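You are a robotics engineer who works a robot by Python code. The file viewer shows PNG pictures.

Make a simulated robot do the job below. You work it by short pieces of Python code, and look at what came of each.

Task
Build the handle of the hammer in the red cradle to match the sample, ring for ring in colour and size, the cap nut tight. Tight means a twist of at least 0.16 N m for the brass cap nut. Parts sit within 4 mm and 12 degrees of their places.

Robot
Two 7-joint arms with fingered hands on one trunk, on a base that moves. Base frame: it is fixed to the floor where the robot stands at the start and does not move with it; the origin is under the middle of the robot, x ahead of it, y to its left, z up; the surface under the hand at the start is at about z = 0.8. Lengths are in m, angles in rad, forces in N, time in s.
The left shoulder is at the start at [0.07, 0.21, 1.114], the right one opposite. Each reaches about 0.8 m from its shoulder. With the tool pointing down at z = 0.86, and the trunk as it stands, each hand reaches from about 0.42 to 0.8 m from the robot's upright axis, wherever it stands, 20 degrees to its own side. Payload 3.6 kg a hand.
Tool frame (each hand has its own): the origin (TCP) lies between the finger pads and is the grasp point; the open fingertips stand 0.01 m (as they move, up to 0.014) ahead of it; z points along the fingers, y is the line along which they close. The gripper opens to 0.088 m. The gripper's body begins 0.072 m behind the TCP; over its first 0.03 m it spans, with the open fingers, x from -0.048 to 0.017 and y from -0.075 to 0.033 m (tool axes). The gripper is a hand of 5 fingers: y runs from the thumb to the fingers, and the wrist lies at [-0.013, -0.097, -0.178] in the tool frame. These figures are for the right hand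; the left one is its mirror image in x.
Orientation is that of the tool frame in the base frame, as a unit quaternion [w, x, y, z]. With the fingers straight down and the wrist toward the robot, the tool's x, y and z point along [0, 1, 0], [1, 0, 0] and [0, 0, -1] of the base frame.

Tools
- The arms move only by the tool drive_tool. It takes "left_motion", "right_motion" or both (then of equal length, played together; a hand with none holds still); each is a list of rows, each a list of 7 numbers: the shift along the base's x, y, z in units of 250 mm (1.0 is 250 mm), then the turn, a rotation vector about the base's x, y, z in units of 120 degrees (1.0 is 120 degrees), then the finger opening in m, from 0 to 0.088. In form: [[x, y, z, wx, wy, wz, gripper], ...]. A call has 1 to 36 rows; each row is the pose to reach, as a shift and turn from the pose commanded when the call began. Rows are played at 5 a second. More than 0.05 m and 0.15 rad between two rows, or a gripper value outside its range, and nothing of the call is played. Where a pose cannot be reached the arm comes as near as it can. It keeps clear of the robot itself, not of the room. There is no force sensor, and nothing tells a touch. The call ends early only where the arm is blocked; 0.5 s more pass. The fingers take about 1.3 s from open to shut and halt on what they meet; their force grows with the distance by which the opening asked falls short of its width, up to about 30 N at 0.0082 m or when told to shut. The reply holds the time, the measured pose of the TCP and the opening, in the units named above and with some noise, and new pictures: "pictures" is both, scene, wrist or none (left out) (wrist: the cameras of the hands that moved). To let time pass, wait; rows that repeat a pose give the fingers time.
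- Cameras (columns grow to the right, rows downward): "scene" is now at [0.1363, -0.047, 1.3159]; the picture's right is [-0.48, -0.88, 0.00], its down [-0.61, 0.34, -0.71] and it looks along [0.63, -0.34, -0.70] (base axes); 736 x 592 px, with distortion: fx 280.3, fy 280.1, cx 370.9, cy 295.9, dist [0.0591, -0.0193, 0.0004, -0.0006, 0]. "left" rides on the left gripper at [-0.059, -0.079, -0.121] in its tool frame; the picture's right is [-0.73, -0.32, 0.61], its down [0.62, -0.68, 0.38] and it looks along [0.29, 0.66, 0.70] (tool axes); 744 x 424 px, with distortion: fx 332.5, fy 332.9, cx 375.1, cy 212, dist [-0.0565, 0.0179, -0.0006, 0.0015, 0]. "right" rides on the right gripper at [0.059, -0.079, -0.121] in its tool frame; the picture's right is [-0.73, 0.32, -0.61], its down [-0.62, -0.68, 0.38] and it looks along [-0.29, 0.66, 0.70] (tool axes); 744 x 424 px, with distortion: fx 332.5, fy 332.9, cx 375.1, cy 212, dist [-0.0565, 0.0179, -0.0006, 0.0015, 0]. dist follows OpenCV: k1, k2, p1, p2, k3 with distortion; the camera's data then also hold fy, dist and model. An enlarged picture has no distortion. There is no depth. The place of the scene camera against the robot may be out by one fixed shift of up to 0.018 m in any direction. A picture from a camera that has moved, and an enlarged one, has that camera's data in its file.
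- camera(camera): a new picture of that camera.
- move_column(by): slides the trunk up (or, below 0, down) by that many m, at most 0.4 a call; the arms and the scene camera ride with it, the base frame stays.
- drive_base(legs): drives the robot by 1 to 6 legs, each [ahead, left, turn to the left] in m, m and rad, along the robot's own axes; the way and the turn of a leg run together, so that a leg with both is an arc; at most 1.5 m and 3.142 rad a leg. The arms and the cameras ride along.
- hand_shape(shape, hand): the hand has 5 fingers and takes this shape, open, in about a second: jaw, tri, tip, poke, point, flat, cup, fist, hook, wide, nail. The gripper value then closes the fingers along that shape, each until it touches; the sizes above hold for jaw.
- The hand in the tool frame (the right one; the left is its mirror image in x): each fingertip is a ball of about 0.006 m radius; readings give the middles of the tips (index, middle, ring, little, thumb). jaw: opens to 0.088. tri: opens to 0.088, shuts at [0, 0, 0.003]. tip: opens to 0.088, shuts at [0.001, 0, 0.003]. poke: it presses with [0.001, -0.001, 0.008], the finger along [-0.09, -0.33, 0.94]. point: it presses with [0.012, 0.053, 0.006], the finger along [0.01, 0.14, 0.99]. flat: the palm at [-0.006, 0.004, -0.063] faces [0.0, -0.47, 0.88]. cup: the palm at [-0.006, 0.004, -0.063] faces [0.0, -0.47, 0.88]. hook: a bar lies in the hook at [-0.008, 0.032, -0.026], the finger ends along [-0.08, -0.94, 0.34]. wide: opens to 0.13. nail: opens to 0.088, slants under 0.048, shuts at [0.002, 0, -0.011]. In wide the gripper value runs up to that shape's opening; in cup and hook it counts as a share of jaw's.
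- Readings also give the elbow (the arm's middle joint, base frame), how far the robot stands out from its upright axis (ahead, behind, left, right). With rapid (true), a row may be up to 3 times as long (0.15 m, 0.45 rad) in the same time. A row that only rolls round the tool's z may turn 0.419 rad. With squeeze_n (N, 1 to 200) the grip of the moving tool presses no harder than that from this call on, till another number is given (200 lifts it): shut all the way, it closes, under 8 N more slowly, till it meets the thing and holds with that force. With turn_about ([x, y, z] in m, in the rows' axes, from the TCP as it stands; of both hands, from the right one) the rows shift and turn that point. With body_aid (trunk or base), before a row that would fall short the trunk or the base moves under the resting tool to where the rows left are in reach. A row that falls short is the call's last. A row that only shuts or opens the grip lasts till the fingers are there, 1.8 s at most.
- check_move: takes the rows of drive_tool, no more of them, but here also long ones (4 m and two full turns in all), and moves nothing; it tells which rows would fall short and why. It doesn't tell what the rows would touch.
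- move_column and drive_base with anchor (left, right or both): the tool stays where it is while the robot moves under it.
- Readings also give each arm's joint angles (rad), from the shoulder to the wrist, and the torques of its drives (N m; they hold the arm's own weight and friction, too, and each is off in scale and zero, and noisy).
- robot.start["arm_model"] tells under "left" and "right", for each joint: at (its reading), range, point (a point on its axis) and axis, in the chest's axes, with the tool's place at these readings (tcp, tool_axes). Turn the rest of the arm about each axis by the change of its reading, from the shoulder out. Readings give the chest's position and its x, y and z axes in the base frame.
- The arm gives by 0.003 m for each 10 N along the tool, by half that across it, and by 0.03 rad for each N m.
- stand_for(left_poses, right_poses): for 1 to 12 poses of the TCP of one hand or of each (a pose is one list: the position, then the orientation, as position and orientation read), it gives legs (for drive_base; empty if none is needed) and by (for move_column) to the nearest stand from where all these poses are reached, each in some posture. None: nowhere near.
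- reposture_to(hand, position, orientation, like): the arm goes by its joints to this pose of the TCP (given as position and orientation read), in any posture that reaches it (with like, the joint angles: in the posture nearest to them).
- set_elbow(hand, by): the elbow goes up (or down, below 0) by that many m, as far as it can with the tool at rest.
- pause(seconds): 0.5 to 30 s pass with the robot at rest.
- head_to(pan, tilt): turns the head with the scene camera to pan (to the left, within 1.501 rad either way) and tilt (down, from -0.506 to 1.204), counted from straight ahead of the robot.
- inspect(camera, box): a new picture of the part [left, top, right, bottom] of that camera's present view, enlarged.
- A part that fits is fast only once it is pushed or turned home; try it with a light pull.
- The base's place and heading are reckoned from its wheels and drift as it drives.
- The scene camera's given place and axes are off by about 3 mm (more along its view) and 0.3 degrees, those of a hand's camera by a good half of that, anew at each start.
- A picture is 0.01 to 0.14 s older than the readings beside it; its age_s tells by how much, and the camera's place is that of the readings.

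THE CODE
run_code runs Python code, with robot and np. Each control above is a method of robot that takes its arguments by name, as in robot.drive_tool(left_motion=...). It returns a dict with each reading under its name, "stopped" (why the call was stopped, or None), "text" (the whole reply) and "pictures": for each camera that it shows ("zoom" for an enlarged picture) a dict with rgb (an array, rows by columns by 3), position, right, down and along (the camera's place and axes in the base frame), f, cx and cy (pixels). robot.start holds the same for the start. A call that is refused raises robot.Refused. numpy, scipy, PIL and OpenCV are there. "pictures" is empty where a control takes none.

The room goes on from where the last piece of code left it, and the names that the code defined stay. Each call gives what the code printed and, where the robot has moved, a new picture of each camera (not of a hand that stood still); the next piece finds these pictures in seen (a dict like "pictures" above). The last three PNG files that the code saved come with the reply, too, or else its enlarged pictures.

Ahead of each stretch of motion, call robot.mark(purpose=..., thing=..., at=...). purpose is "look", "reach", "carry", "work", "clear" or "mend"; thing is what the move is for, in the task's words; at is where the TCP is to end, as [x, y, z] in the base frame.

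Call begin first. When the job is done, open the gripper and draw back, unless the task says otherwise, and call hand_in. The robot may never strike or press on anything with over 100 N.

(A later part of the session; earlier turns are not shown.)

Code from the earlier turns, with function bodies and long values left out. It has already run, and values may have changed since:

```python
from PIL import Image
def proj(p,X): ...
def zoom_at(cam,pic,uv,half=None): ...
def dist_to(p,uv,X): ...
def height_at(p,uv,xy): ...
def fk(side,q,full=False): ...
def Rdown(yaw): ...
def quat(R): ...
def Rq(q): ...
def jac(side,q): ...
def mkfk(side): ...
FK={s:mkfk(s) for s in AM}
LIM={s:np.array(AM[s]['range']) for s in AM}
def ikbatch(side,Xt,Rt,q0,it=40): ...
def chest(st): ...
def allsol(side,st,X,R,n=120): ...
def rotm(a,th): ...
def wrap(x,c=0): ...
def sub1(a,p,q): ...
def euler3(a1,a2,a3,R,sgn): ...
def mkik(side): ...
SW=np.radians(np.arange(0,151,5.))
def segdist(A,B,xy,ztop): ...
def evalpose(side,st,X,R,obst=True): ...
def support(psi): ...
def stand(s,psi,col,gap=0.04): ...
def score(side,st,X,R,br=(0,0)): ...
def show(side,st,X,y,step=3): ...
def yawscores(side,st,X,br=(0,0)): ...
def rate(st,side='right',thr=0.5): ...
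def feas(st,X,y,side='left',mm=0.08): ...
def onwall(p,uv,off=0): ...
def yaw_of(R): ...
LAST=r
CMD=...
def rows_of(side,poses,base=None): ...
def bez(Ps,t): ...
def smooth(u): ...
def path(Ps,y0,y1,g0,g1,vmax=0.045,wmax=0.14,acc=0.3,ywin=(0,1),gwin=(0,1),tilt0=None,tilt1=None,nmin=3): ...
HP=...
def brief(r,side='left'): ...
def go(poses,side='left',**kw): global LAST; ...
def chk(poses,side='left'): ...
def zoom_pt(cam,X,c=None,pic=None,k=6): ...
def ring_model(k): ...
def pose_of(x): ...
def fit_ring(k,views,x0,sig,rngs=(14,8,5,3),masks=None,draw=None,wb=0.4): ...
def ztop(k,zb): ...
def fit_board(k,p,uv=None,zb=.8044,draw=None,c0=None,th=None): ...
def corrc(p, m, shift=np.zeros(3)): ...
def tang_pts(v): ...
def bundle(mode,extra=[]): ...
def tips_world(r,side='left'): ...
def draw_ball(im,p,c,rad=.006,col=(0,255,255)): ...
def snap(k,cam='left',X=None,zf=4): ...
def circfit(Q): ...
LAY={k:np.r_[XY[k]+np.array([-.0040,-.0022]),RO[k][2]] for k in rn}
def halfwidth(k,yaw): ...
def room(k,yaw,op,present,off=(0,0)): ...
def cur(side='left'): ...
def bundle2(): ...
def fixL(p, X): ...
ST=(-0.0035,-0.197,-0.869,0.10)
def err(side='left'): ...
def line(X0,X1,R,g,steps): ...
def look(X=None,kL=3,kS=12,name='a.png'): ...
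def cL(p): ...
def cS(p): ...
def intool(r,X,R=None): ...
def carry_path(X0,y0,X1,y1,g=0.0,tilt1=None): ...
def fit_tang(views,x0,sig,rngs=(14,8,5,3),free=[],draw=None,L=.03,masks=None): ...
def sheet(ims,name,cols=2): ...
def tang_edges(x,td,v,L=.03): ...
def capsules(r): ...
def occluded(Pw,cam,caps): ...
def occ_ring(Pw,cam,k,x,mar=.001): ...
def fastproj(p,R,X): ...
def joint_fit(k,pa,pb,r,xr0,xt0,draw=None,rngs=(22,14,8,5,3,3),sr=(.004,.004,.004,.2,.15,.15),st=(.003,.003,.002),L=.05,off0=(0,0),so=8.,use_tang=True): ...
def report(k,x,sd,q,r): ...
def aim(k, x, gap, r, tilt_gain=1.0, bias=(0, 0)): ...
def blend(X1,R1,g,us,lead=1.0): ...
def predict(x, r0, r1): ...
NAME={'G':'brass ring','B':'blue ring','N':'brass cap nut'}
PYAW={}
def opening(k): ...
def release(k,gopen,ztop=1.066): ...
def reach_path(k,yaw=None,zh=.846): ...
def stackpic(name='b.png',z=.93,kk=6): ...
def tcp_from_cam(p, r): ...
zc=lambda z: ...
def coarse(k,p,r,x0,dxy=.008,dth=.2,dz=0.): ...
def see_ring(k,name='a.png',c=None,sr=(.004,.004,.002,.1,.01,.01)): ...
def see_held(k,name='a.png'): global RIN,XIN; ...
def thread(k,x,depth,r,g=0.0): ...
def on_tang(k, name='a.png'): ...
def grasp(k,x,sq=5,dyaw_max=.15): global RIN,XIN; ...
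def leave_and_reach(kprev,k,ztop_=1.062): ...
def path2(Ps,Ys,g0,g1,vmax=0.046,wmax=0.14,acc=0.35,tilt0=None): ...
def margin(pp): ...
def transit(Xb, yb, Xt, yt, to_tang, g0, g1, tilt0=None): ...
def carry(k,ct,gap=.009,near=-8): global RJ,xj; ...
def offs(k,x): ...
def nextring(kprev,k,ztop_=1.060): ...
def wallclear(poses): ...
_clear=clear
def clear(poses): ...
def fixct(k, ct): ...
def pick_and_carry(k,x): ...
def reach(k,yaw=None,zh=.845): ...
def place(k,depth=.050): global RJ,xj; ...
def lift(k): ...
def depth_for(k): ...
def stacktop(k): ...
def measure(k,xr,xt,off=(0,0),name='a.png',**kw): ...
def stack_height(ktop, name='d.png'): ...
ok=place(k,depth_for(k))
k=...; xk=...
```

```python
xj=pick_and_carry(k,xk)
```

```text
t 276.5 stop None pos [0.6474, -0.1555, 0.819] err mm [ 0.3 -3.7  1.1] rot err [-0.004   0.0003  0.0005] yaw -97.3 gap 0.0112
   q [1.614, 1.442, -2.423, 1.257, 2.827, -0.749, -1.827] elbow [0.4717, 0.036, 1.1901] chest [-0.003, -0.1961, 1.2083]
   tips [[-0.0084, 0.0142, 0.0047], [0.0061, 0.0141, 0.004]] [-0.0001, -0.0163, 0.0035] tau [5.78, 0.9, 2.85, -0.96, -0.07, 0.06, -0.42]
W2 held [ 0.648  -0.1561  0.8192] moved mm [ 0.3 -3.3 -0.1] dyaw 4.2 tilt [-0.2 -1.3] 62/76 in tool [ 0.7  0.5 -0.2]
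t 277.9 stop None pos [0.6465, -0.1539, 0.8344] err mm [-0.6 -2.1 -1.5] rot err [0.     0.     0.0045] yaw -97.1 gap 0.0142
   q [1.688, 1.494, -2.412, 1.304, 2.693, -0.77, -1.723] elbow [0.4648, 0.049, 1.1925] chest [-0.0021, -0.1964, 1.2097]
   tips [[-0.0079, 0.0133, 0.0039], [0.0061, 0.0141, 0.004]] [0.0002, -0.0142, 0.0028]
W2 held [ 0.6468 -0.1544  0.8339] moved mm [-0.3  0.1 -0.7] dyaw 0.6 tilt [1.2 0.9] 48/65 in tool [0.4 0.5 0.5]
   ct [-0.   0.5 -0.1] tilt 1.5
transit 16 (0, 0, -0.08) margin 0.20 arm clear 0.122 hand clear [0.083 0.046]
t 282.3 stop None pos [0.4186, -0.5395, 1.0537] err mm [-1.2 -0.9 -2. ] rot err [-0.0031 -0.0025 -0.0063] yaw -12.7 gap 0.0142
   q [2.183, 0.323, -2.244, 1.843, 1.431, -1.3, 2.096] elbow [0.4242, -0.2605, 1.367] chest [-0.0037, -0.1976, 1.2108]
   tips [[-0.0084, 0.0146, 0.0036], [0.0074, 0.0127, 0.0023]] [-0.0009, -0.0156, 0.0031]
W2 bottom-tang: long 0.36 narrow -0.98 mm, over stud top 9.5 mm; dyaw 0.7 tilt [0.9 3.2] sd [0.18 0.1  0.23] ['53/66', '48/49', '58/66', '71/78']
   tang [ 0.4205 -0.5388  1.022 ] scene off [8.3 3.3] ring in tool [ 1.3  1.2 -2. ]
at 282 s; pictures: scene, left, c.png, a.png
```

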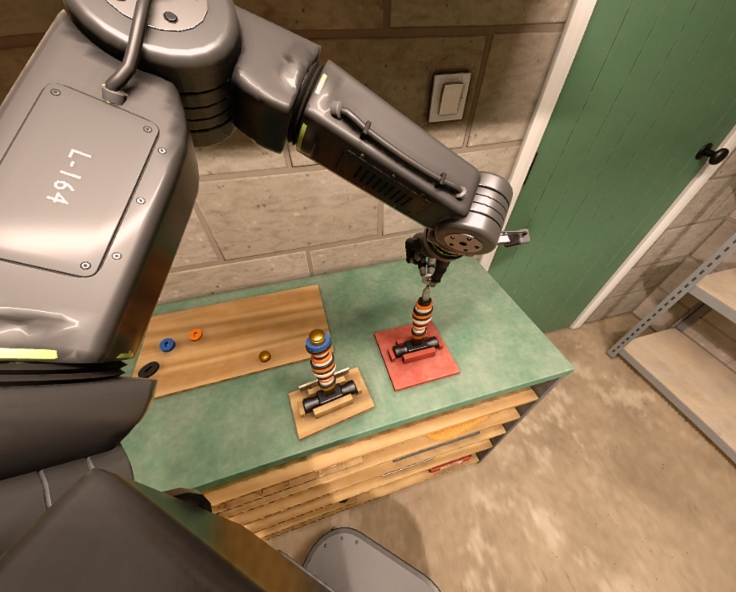

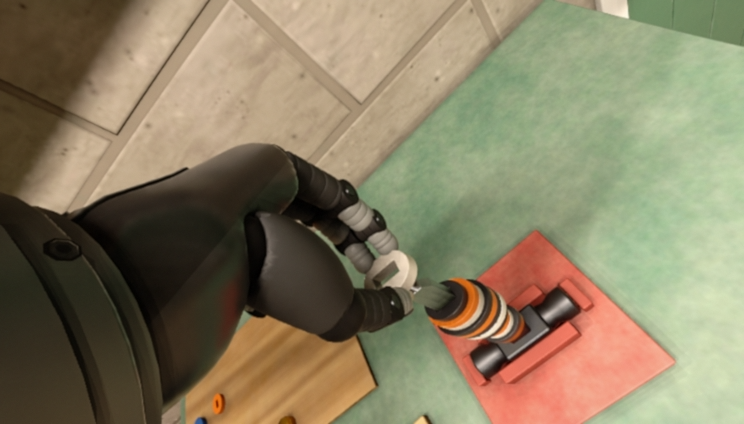

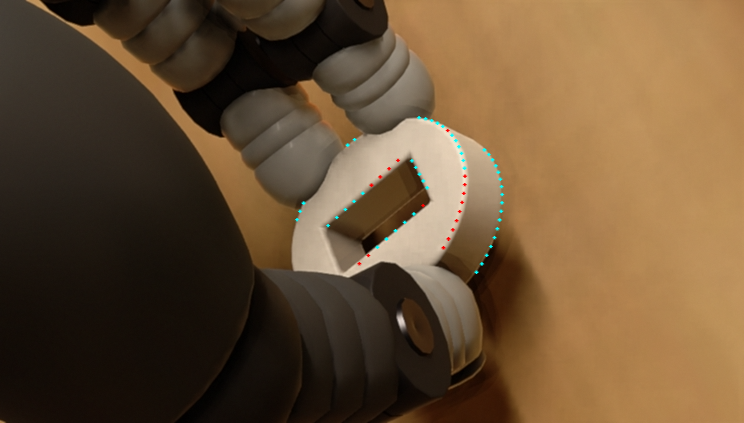

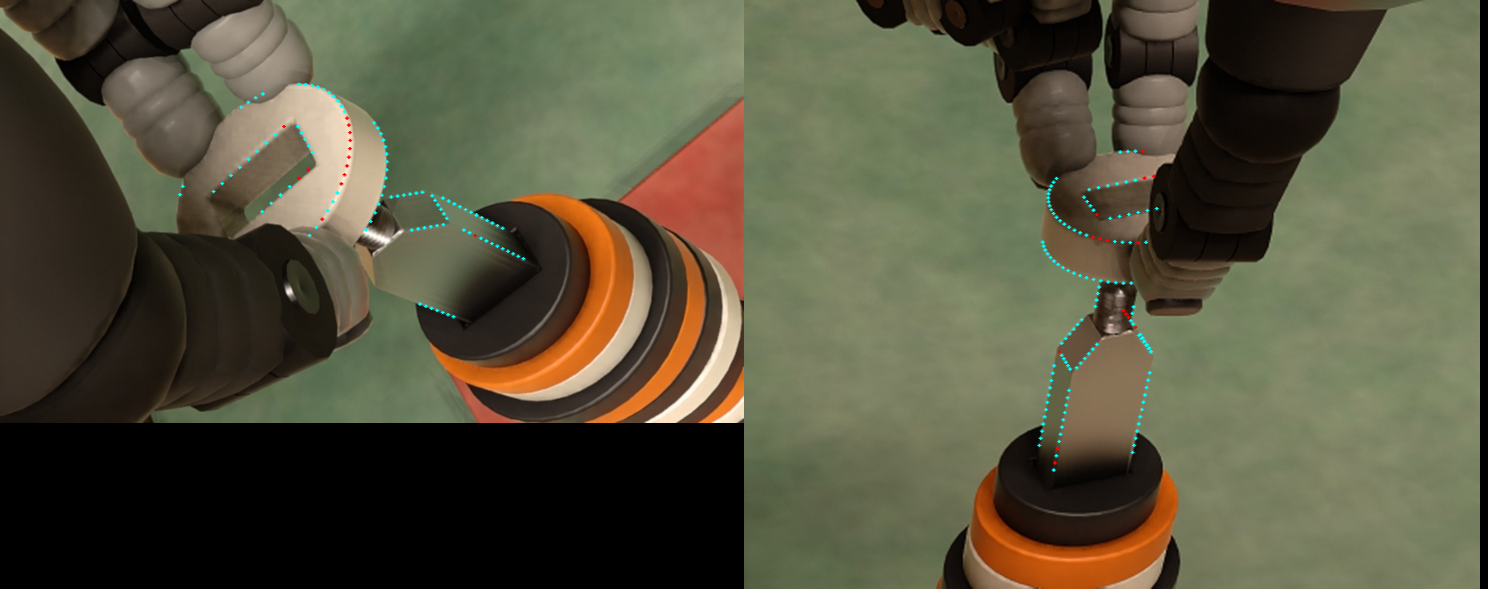

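```python
ok=place(k,depth_for(k)); print(ok)
if ok: kp,k=k,'O1'; xk=nextring(kp,k)
```

```text
t 284.5 stop None pos [0.4201, -0.5399, 1.0054] err mm [-0.6 -0.9 -1.7] rot err [-0.0019 -0.0041 -0.0009] yaw -13.1 gap 0.0153
   q [2.08, 0.305, -2.283, 1.843, 1.325, -1.262, 2.176] elbow [0.4288, -0.2754, 1.3439] chest [-0.004, -0.198, 1.2108]
   tips [[-0.0084, 0.0146, 0.0036], [0.0073, 0.0128, 0.0031]] [0.0003, -0.0149, 0.0028] dtau [-1.02 -0.08 -0.75  0.49  0.2  -0.33 -0.06]
W2 bottom-tang: long 0.43 narrow -0.60 mm, over stud top -38.6 mm; dyaw 0.0 tilt [0.6 3.7] sd [0.25 0.13 0.37] ['54/64', '46/59', '51/58', '38/46']
   tang [ 0.4209 -0.5393  1.0212] scene off [ 2.4 -0.5] ring in tool [ 1.2  0.5 -1.4]
True
t 287.1 stop None pos [0.4214, -0.5398, 1.0576] err mm [ 0.7 -0.8 -2.4] rot err [-0.0019 -0.0041 -0.0009] yaw -13.1 gap 0.0323
   q [2.204, 0.323, -2.258, 1.841, 1.447, -1.285, 2.075] elbow [0.4228, -0.2581, 1.3707] chest [-0.0042, -0.198, 1.2098]
transit 17 (0, 0, -0.08) margin 0.19 arm clear 0.135 hand clear [0.088 0.027]
t 291.9 stop None pos [0.6859, -0.0622, 0.8429] err mm [ 0.1 -1.1 -2.1] rot err [-0.004   0.002   0.0002] yaw -89.5 gap 0.0365
   q [1.702, 1.536, -2.496, 1.031, 2.875, -0.948, -1.869] elbow [0.4555, 0.0587, 1.1894] chest [-0.0021, -0.1961, 1.2079]
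O1 seen [ 0.6861 -0.0627  0.8197] vs plan mm [0.8 1.3 0.3] dyaw 0.4 tilt [-0. -0.] 109/110 in tool [ 0.2  0.5 23.2]
at 292 s; pictures: scene, left, c.png, a.png, b.png
```

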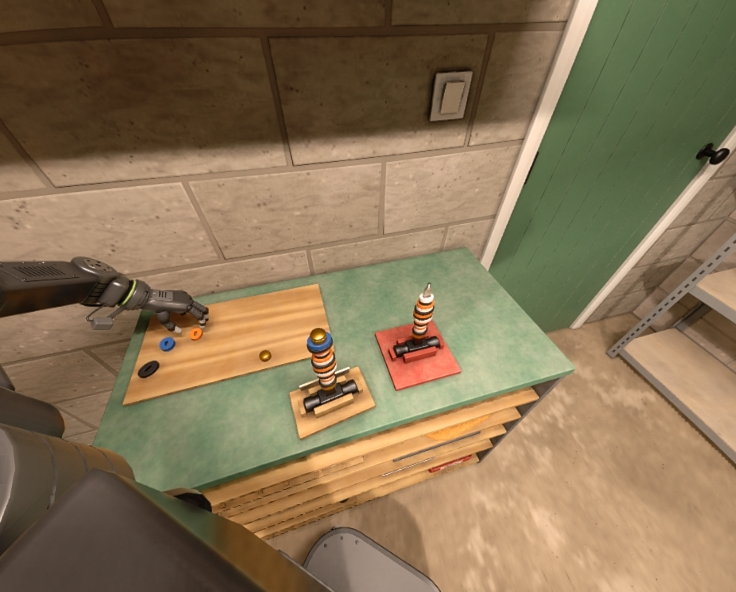

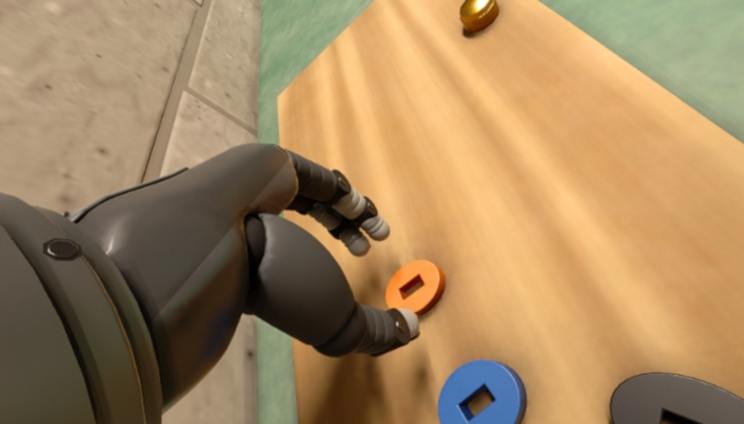

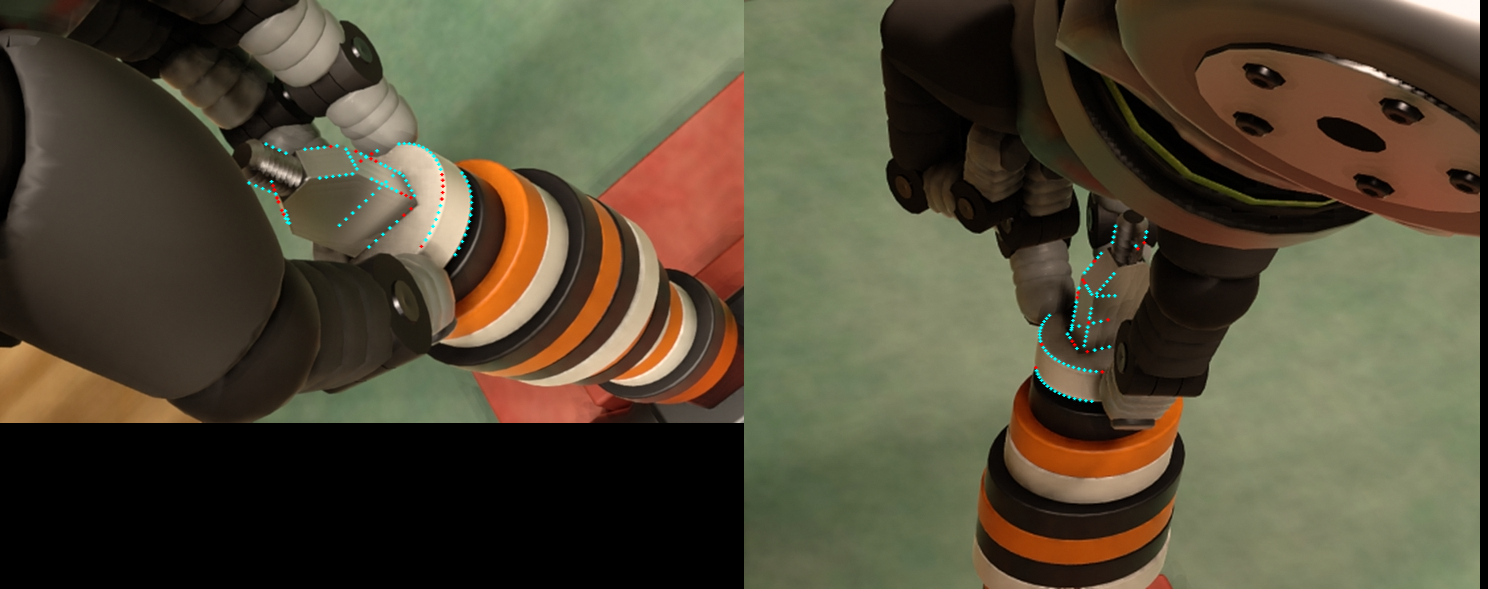

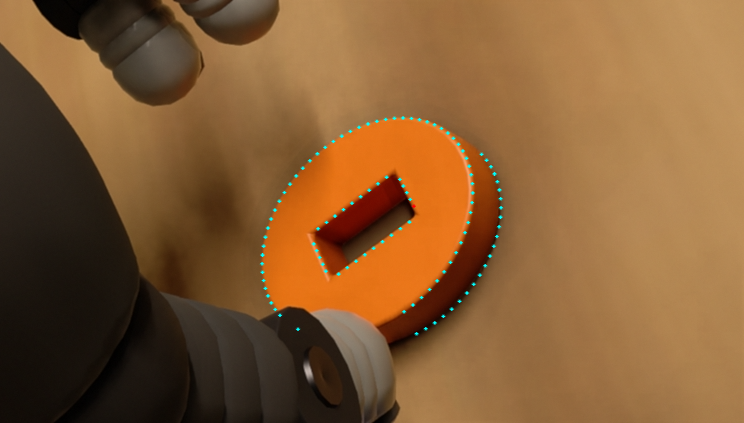

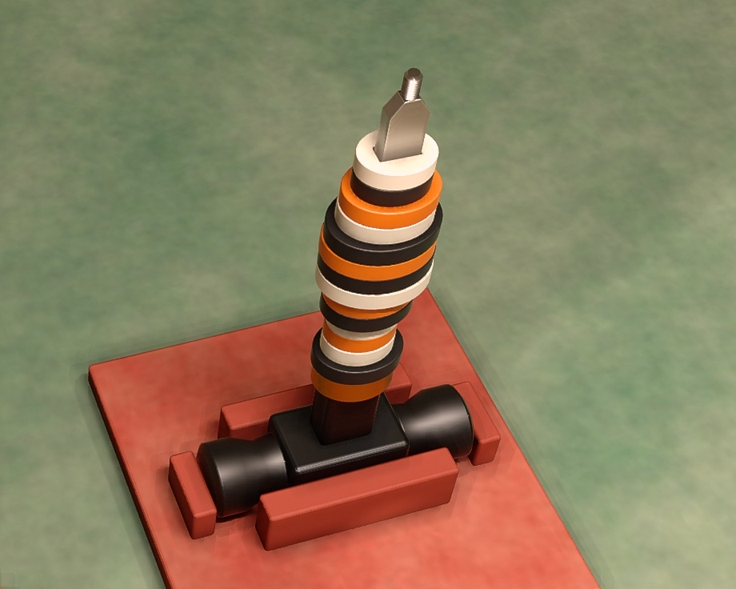

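```python
xj=pick_and_carry(k,xk)
```

```text
t 297.5 stop None pos [0.6871, -0.0626, 0.8178] err mm [ 0.8 -0.7 -1.8] rot err [-0.006   0.002   0.0015] yaw -89.1 gap 0.0181
   q [-0.159, 1.389, -0.36, 0.953, 2.498, -1.014, -1.731] elbow [0.443, 0.0671, 1.1378] chest [-0.0023, -0.1961, 1.2081]
   tips [[-0.0066, 0.0077, 0.0026], [0.0073, 0.0083, 0.0046]] [-0.0012, -0.0261, 0.0015] tau [5.99, 14.0, 5.12, 0.03, 0.87, -0.03, -0.36]
O1 held [ 0.6848 -0.0631  0.8198] moved mm [-1.4 -0.2  0.4] dyaw -20.4 tilt [1.3 0.8] 45/79 in tool [-2.3  0.5 -2. ]
t 299.6 stop None pos [0.6863, -0.0627, 0.8367] err mm [-0.  -0.8 -0.9] rot err [-0.006   0.002   0.0015] yaw -89.1 gap 0.0036
   q [-0.281, 1.475, -0.323, 1.014, 2.615, -0.984, -1.749] elbow [0.4467, 0.0697, 1.165] chest [-0.0021, -0.196, 1.2081]
   tips [[-0.0071, 0.0014, 0.0032], [0.0065, 0.0011, 0.0023]] [-0.0009, -0.0153, 0.0027]
O1 held [ 0.6839 -0.0609  0.8387] moved mm [-0.2  2.3  0.1] dyaw -1.1 tilt [ 4.6 -2.5] 22/40 in tool [-2.4 -1.8 -2. ]
   ct [-1.8 -2.4 -1.6] tilt 5.2
check the hold
at 300 s; pictures: scene, left, a.png, c.png
```

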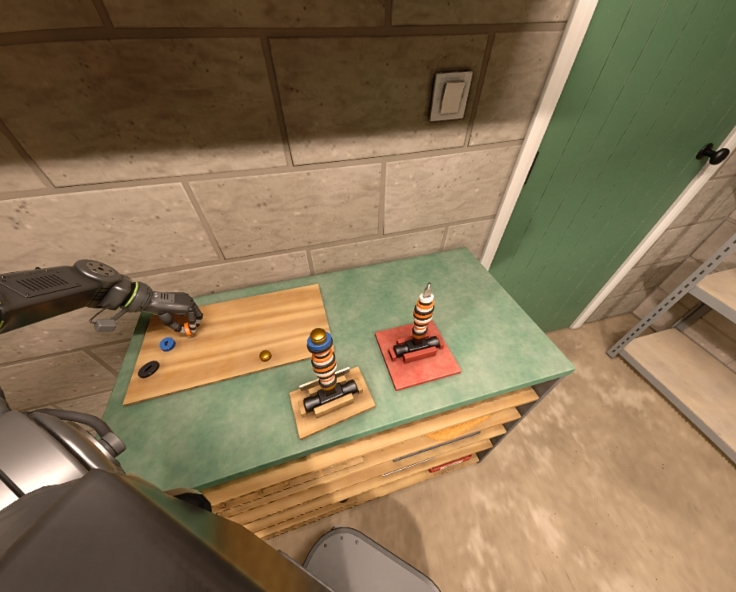

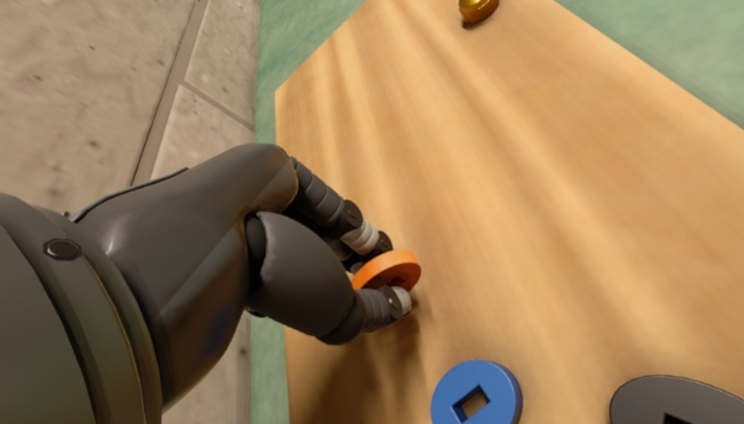

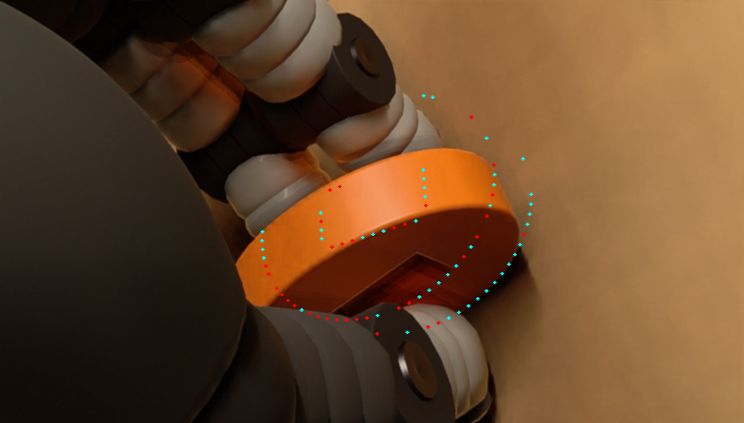

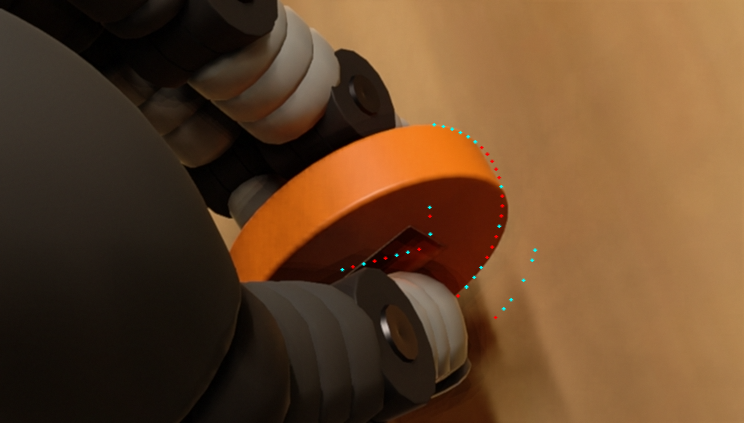

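```python
Xm=np.array(LAST['left_position']); Rm=Rq(LAST['left_orientation'])
a=zoom_pt('left',Xm,None,None,3); ps=robot.camera(camera='scene')['pictures']['scene']; b=zoom_at('scene',ps,proj(cS(ps),Xm),(736/24,592/24))
best=[]
for t0 in(-50,-65,-80):
    for dy in(-.010,-.006):
        for dz in(-.004,0,.004):
            dr=[]; x,sd,q=joint_fit(k,cL(a),None,LAST,np.r_[Xm+Rm@[0,dy,dz],0.,np.radians(t0),0],np.array([0,0,2.]),draw=dr,rngs=(30,20,14,8,5,3,3),sr=(.004,.004,.004,.3,.3,.3),use_tang=False)
            n,m_=map(int,q[0].split('/')); best.append((n*n/max(m_,1),x,q[0],dr[0]))
best.sort(key=lambda t:-t[0])
for s_,x,q,_ in best[:4]: print(q,(intool(LAST,x[:3])*1e3).round(1),np.degrees(x[3:6]).round(1))
sheet([best[0][3],b['rgb']],'a.png'); xe=best[0][1]
c,R=pose_of(xe); m=ring_model(k); Pw=m['P']@R.T+c; j=np.argmin(Pw[:,2]); print('lowest',Pw[j],intool(LAST,Pw[j]),'com',intool(LAST,c-R[:,2]*.004))
```

```text
73/74 [-1.7 -8.6 -4.9] [  0.4 -87.7  -6.7]
72/73 [-1.6 -8.5 -4.8] [  0.2 -87.6  -6.9]
72/75 [-1.2 -7.7 -3.7] [ -0.  -87.3  -5.8]
62/74 [-0.6 -6.5 -2. ] [ -1.1 -86.7  -4.9]
lowest [ 0.6845 -0.0616  0.828 ] [-0.0018 -0.0012  0.0087] com [-0.0014 -0.0046 -0.0047]
at 300 s; pictures: a.png
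```

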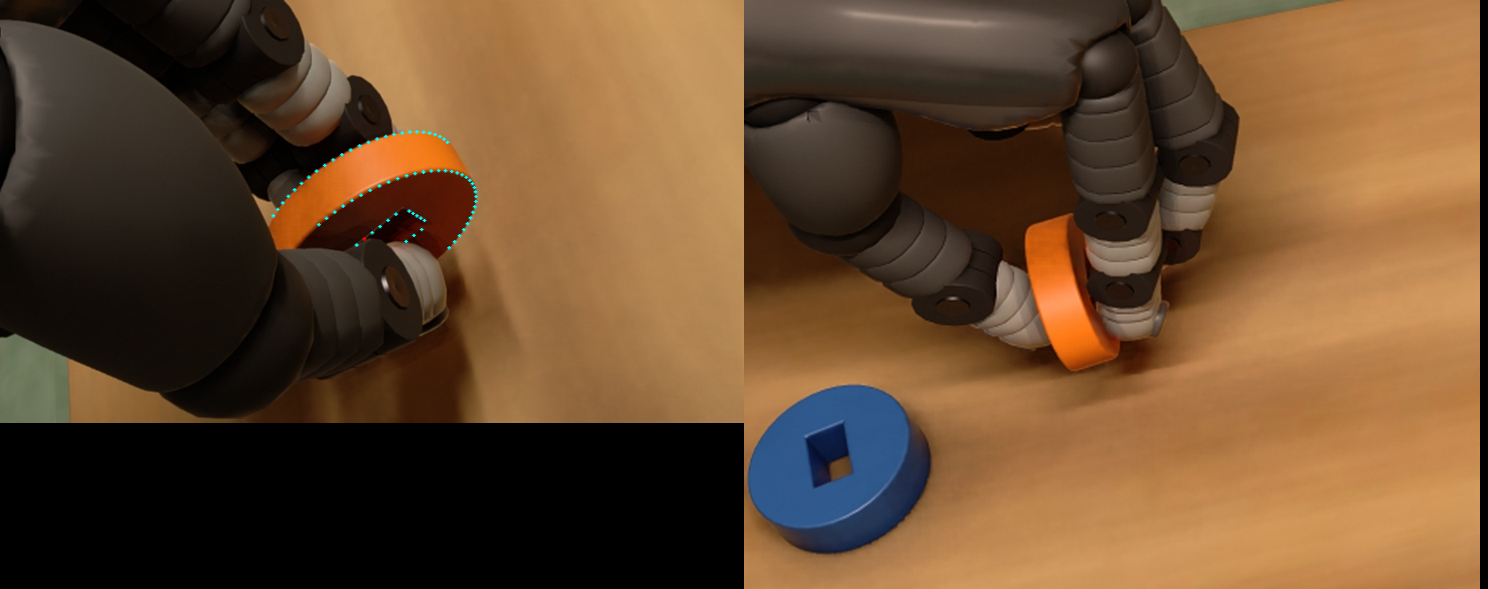

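```python
X0,y0=cur(); X1=np.array([.655,-.20,.838])
pp=path2([X0,X0+[0,-.01,.03],X1+[0,.02,.035],X1],[y0,y0,np.radians(-50),np.radians(-50)],0,0,vmax=.025,wmax=.1)
c=chk(pp+[(X1-[0,0,.02],pp[-1][1],0)]); print(len(pp),c,feas(ST,X1,-50))
if c.startswith('every'):
    robot.mark(purpose='mend',thing=NAME[k],at=[.655,-.20,.82])
    r0=LAST; r=go(pp); print(r['left_fingertips'])
    a,b=look()
```

```text
11 every row is in reach (65, 150, np.float64(1.66), np.float64(0.186), np.float64(0.216), np.float64(1.03))
t 302.4 stop None pos [0.6548, -0.202, 0.8363] err mm [-0.2 -2.  -1.7] rot err [-0.0005 -0.0044 -0.0021] yaw -50.1 gap 0.0038
   q [-0.831, 1.955, -0.176, 1.682, 2.276, 0.122, -0.332] elbow [0.4836, -0.006, 1.2603] chest [-0.0023, -0.1965, 1.2081]
[[-0.0071, 0.0014, 0.0032], [0.007, 0.0014, 0.0021], [0.0209, -0.0043, -0.0538], [0.031, -0.0048, -0.058], [-0.0016, -0.0152, 0.0022]]
at 302 s; pictures: scene, left, a.png
```

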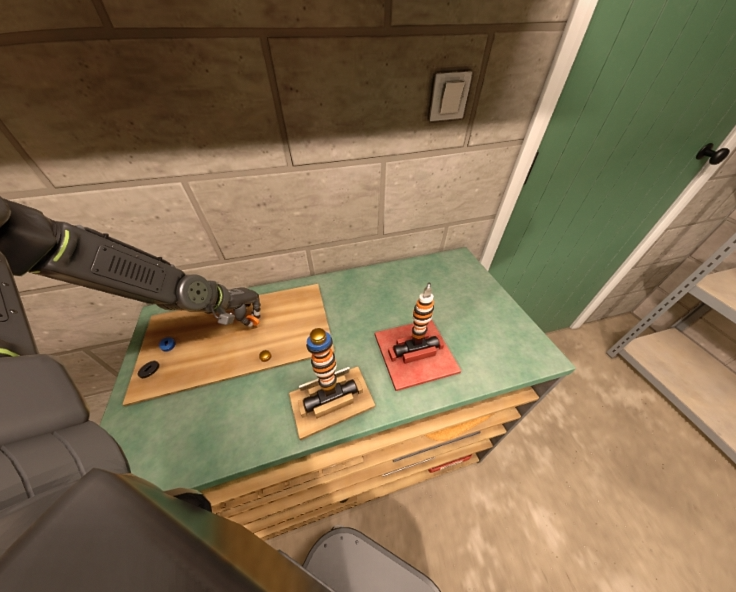

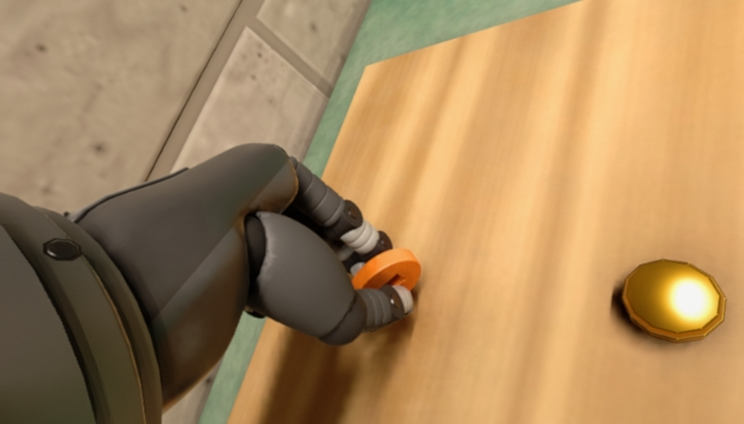

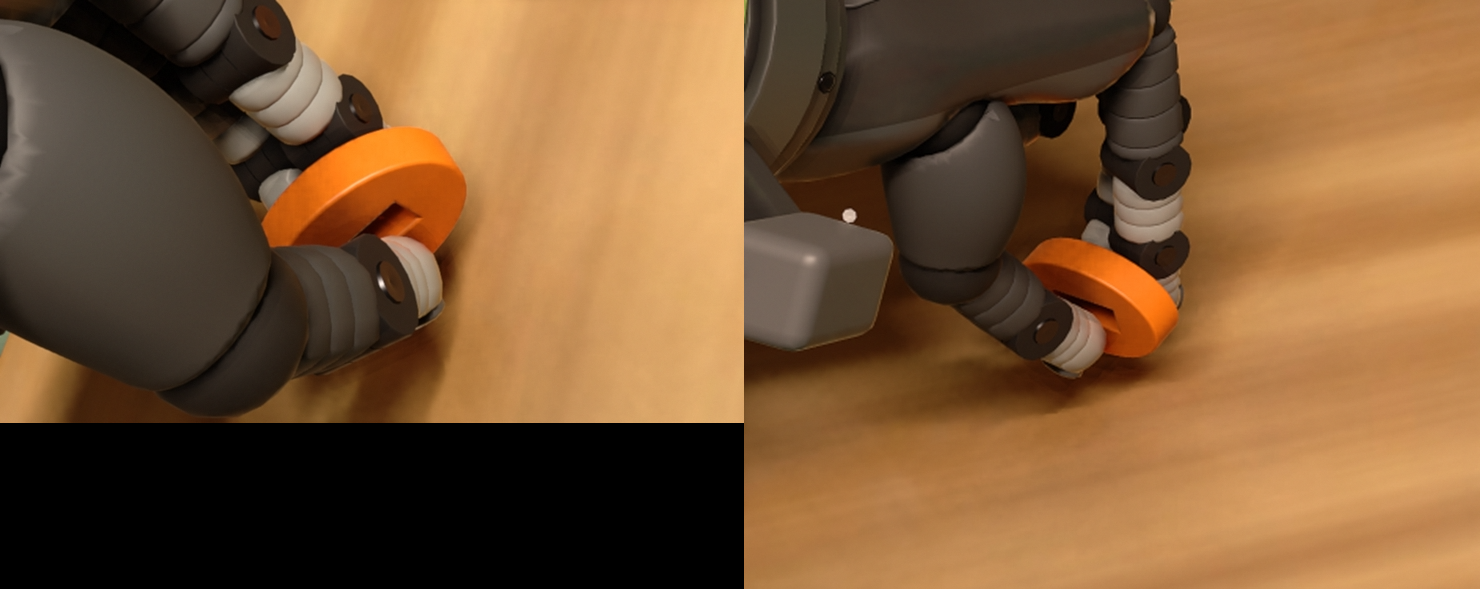

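```python
STn=(-0.0025,-0.1965,-0.869,0.094)
def fkw(q):
    X,R,Ps,_=FK['left'](q); c,Rz=chest(STn); return X@Rz.T+c,Rz@R,Ps@Rz.T+c
qn=np.array(LAST['left_joint angles']); print(fkw(qn)[0],LAST['left_position'])
def sols(X,y,bs,bw):
    o=evalpose('left',STn,np.array(X),Rdown(np.radians(y))); return np.c_[o['qs'][bs],np.full(len(SW),o['q4']),o['qw'][bw]],o
def sweep(qa,qb):
    X,R,Ps=fkw(qa+np.linspace(0,1,30)[:,None]*(qb-qa)); pp=[(x,r_,0) for x,r_ in zip(X,R)]
    zlow=min((x+HP[:,:3]@r_.T)[:,2].min() for x,r_,_ in pp); tilt=np.degrees(np.arccos(-R[:,2,2])).max()
    d=X-(X[0]+np.linspace(0,1,30)[:,None]*(X[-1]-X[0]))
    return 'dev %.3f zlow %.3f tilt %.0f wall %.3f'%(np.linalg.norm(d,axis=1).max(),zlow,tilt,wallclear(pp)),_clear(pp),'elbow z %.2f'%Ps[:,3,2].max()
for X,y in [([.655,-.20,.92],-50),([.64,-.15,.92],-50),([.64,-.2,.92],-30)]:
    Q,o=sols(X,y,0,0); print(X,y)
    for i in (10,13,16,19): print('  ',np.degrees(SW[i]).round(),Q[i].round(2),sweep(qn,Q[i]))
```

```text
[[ 0.6549 -0.1972  0.8386]] [0.6548, -0.202, 0.8363]
[0.655, -0.2, 0.92] -50
code86:9: RuntimeWarning: invalid value encountered in arccos
  zlow=min((x+HP[:,:3]@r_.T)[:,2].min() for x,r_,_ in pp); tilt=np.degrees(np.arccos(-R[:,2,2])).max()
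   50.0 [ 2.98  1.25  2.62  1.81  1.49 -0.22  0.36] ('dev 1.005 zlow 0.693 tilt nan wall 0.004', array([0.162, 0.298]), 'elbow z 1.29')
   65.0 [ 3.55  1.41  2.24  1.81  1.41 -0.43  0.28] ('dev 1.018 zlow 0.667 tilt nan wall 0.003', array([0.164, 0.301]), 'elbow z 1.30')
   80.0 [-1.3   1.42  0.98  1.81  1.33 -0.64  0.2 ] ('dev 0.087 zlow 0.816 tilt nan wall 0.089', array([0.123, 0.28 ]), 'elbow z 1.26')
   95.0 [-0.67  1.27  0.53  1.81  1.24 -0.84  0.11] ('dev 0.064 zlow 0.823 tilt nan wall 0.089', array([0.139, 0.299]), 'elbow z 1.26')
[0.64, -0.15, 0.92] -50
   50.0 [ 3.42  1.23  2.16  1.87  1.69 -0.2   0.06] ('dev 0.986 zlow 0.709 tilt nan wall 0.003', array([0.163, 0.301]), 'elbow z 1.29')
   65.0 [-2.2   1.31  1.69  1.87  1.52 -0.41  0.09] ('dev 0.124 zlow 0.787 tilt nan wall 0.089', array([0.11 , 0.268]), 'elbow z 1.26')
   80.0 [-1.45  1.27  1.13  1.87  1.41 -0.63  0.04] ('dev 0.104 zlow 0.808 tilt nan wall 0.089', array([0.122, 0.277]), 'elbow z 1.26')
   95.0 [-0.96  1.15  0.83  1.87  1.31 -0.84 -0.03] ('dev 0.091 zlow 0.818 tilt nan wall 0.089', array([0.131, 0.286]), 'elbow z 1.26')
[0.64, -0.2, 0.92] -30
   50.0 [ 2.98  1.23  2.63  1.98  0.72 -0.47  1.44] ('dev 0.989 zlow 0.700 tilt nan wall 0.014', array([0.134, 0.294]), 'elbow z 1.29')
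   65.0 [ 3.51  1.4   2.27  1.98  0.85 -0.63  1.13] ('dev 1.003 zlow 0.679 tilt 157 wall 0.012', array([0.133, 0.297]), 'elbow z 1.30')
   80.0 [-1.36  1.42  1.02  1.98  0.88 -0.8   0.91] ('dev 0.111 zlow 0.802 tilt nan wall 0.089', array([0.096, 0.26 ]), 'elbow z 1.26')
   95.0 [-0.71  1.26  0.53  1.98  0.86 -0.97  0.73] ('dev 0.087 zlow 0.815 tilt nan wall 0.089', array([0.11, 0.28]), 'elbow z 1.26')
at 302 s; pictures: none, as the robot has not moved
```

```python
def sweep(qa,qb):
    X,R,Ps=fkw(qa+np.linspace(0,1,30)[:,None]*(qb-qa)); pp=[(x,r_,0) for x,r_ in zip(X,R)]
    zlow=min((x+HP[:,:3]@r_.T)[:,2].min() for x,r_,_ in pp); tilt=np.degrees(np.arccos(np.clip(-R[:,2,2],-1,1))).max()
    d=X-(X[0]+np.linspace(0,1,30)[:,None]*(X[-1]-X[0]))
    return round(float(np.linalg.norm(d,axis=1).max()),3),round(float(zlow),3),round(float(tilt)),round(float(wallclear(pp)),3),_clear(pp).tolist()
lo,hi=LIM['left'].T; out=[]
for X in [(.655,-.20),(.62,-.15),(.60,-.10),(.62,-.25),(.66,-.10)]:
  for z in (.86,.90):
    for y in (-70,-50,-30):
        for bs in (0,1):
            Q,o=sols([*X,z],y,bs,0)
            for i,q in enumerate(Q):
                if 1.2<q[0]<2.2 and np.all(q>lo+.1) and np.all(q<hi-.1) and abs(q[5])>.25: out.append((sweep(qn,q),X,z,y,bs,round(np.degrees(SW[i])),q.round(2)))
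out.sort(key=lambda t:t[0][0])
for o in out[:12]: print(o)
print(); 
for o in sorted(out,key=lambda t:-t[0][1])[:5]: print(o)
```

```text
((0.054, 0.824, 6, 0.089, [0.152, 0.351]), (0.62, -0.15), 0.9, -30, 1, 70, array([ 1.31,  1.84, -1.81,  2.03,  0.8 , -0.62,  0.98]))
((0.057, 0.824, 5, 0.089, [0.169, 0.351]), (0.6, -0.1), 0.9, -30, 1, 65, array([ 1.23,  1.99, -1.82,  2.08,  0.81, -0.51,  0.92]))
((0.065, 0.824, 2, 0.082, [0.169, 0.351]), (0.62, -0.15), 0.9, -50, 1, 70, array([ 1.35,  1.85, -1.84,  1.93,  1.33, -0.46,  0.19]))
((0.065, 0.824, 6, 0.089, [0.169, 0.351]), (0.6, -0.1), 0.86, -30, 1, 60, array([ 1.24,  1.91, -1.94,  2.01,  0.58, -0.44,  1.14]))
((0.066, 0.824, 7, 0.089, [0.152, 0.351]), (0.62, -0.15), 0.86, -30, 1, 65, array([ 1.32,  1.76, -1.95,  1.96,  0.63, -0.54,  1.15]))
((0.067, 0.824, 6, 0.089, [0.152, 0.351]), (0.62, -0.15), 0.9, -30, 1, 75, array([ 1.56,  1.86, -2.01,  2.03,  0.83, -0.68,  0.9 ]))
((0.067, 0.824, 2, 0.076, [0.169, 0.351]), (0.66, -0.1), 0.9, -30, 1, 70, array([ 1.39,  1.88, -1.87,  1.85,  1.09, -0.52,  0.61]))
((0.069, 0.824, 8, 0.086, [0.147, 0.316]), (0.655, -0.2), 0.9, -30, 1, 75, array([ 1.63,  1.66, -2.05,  1.89,  0.86, -0.7 ,  0.95]))
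((0.07, 0.824, 5, 0.089, [0.169, 0.351]), (0.6, -0.1), 0.9, -30, 1, 70, array([ 1.4 ,  2.01, -1.92,  2.08,  0.86, -0.56,  0.82]))
((0.073, 0.824, 8, 0.087, [0.11, 0.29]), (0.62, -0.25), 0.9, -50, 1, 75, array([ 1.7 ,  1.6 , -2.12,  1.92,  1.03, -0.59,  0.6 ]))
((0.073, 0.824, 6, 0.063, [0.169, 0.351]), (0.66, -0.1), 0.9, -50, 1, 65, array([ 1.21,  1.85, -1.74,  1.72,  1.83, -0.42, -0.34]))
((0.074, 0.824, 6, 0.081, [0.169, 0.351]), (0.6, -0.1), 0.9, -50, 1, 65, array([ 1.26,  1.99, -1.82,  1.97,  1.5 , -0.38, -0.03]))

((0.054, 0.824, 6, 0.089, [0.152, 0.351]), (0.62, -0.15), 0.9, -30, 1, 70, array([ 1.31,  1.84, -1.81,  2.03,  0.8 , -0.62,  0.98]))
((0.057, 0.824, 5, 0.089, [0.169, 0.351]), (0.6, -0.1), 0.9, -30, 1, 65, array([ 1.23,  1.99, -1.82,  2.08,  0.81, -0.51,  0.92]))
((0.065, 0.824, 2, 0.082, [0.169, 0.351]), (0.62, -0.15), 0.9, -50, 1, 70, array([ 1.35,  1.85, -1.84,  1.93,  1.33, -0.46,  0.19]))
((0.065, 0.824, 6, 0.089, [0.169, 0.351]), (0.6, -0.1), 0.86, -30, 1, 60, array([ 1.24,  1.91, -1.94,  2.01,  0.58, -0.44,  1.14]))
((0.066, 0.824, 7, 0.089, [0.152, 0.351]), (0.62, -0.15), 0.86, -30, 1, 65, array([ 1.32,  1.76, -1.95,  1.96,  0.63, -0.54,  1.15]))
at 302 s; pictures: none, as the robot has not moved
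```

```python
X0,y0=cur(); X1=np.array([.62,-.15,.895])
pp=path2([X0,X0+[0,0,.035],X1],[y0,y0,np.radians(-35)],0,0,vmax=.03,wmax=.1); c=chk(pp); print(len(pp),c)
if c.startswith('every'):
    robot.mark(purpose='mend',thing=NAME[k],at=list(map(float,X1)))
    r=go(pp); qn=np.array(r['left_joint angles'])
    for bs in(0,1):
        Q,o=sols(X1,-35,bs,0)
        for i,q in enumerate(Q):
            if 1.0<q[0]<2.2 and np.all(q>lo+.1) and np.all(q<hi-.1): print(round(np.degrees(SW[i])),q.round(2),sweep(qn,q))
```

```text
7 every row is in reach
t 304.2 stop None pos [0.6185, -0.1519, 0.8948] err mm [-1.5 -1.9 -0.2] rot err [-0.0062 -0.0055  0.0005] yaw -35.0 gap 0.0026
   q [-0.471, 2.196, -0.675, 2.007, 2.536, 0.367, -0.251] elbow [0.4617, -0.0195, 1.3442] chest [-0.0025, -0.1965, 1.2081]
65 [ 1.08  1.83 -1.65  2.    0.84 -0.5   0.92] (0.044, 0.869, 11, 0.131, [0.158, 0.36])
70 [ 1.35  1.84 -1.86  2.    0.88 -0.56  0.83] (0.051, 0.869, 11, 0.131, [0.158, 0.36])
75 [ 1.59  1.87 -2.05  2.    0.9  -0.62  0.74] (0.059, 0.869, 10, 0.131, [0.158, 0.36])
80 [ 1.79  1.9  -2.19  2.    0.92 -0.68  0.66] (0.068, 0.87, 10, 0.131, [0.158, 0.36])
85 [ 1.95  1.95 -2.29  2.    0.93 -0.74  0.6 ] (0.078, 0.87, 9, 0.129, [0.158, 0.36])
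90 [ 2.09  2.   -2.36  2.    0.93 -0.8   0.53] (0.088, 0.871, 8, 0.128, [0.158, 0.36])
at 304 s; pictures: scene, left
```

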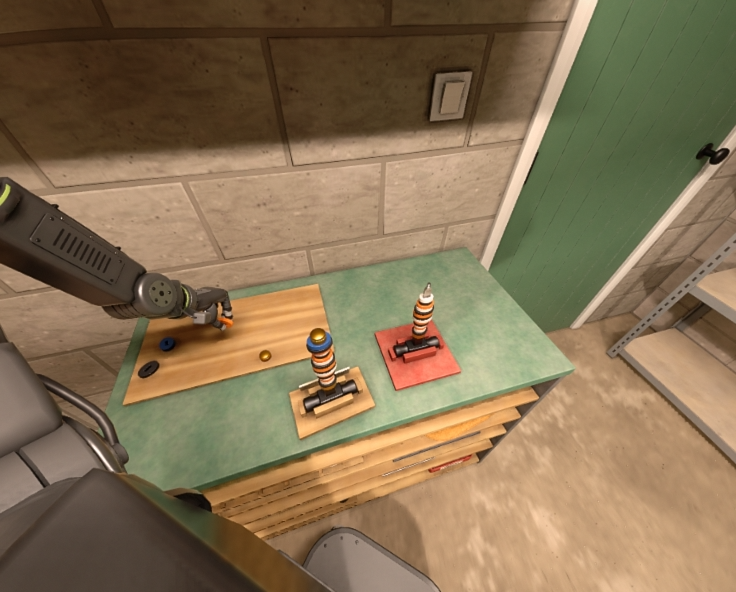

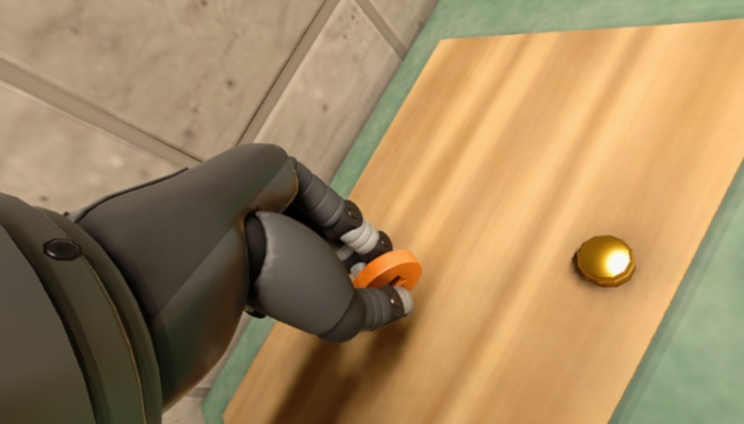

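```python
R1=Rdown(np.radians(-35))
r=robot.reposture_to(hand='left',position=list(map(float,X1)),orientation=list(map(float,quat(R1))),like=[1.59,1.87,-2.05,2.0,0.9,-0.62,0.74]); LAST=r
CMD['left']=[X1.copy(),R1]; brief(r); print(r['text'][:300])
```

```text
Traceback (most recent call last):
  File "code89", line 2, in <module>
    r=robot.reposture_to(hand='left',position=list(map(float,X1)),orientation=list(map(float,quat(R1))),like=[1.59,1.87,-2.05,2.0,0.9,-0.62,0.74]); LAST=r
Refused: it found no way there; nothing moved
at 304 s; pictures: scene
```

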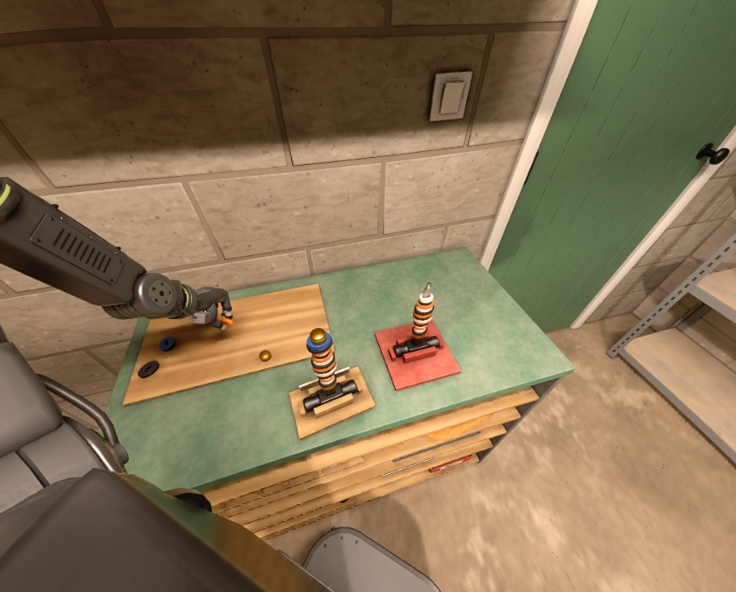

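```python
import types
names=[n for n,v in globals().items() if isinstance(v,types.FunctionType)]
a,b=look(kL=2,kS=4)
ps=robot.camera(camera='scene')['pictures']['scene']; Image.fromarray(ps['rgb']).save('b.png')
pl=robot.camera(camera='left')['pictures']['left']; Image.fromarray(pl['rgb']).save('c.png')
```

```text
at 304 s; pictures: a.png, b.png, c.png
```

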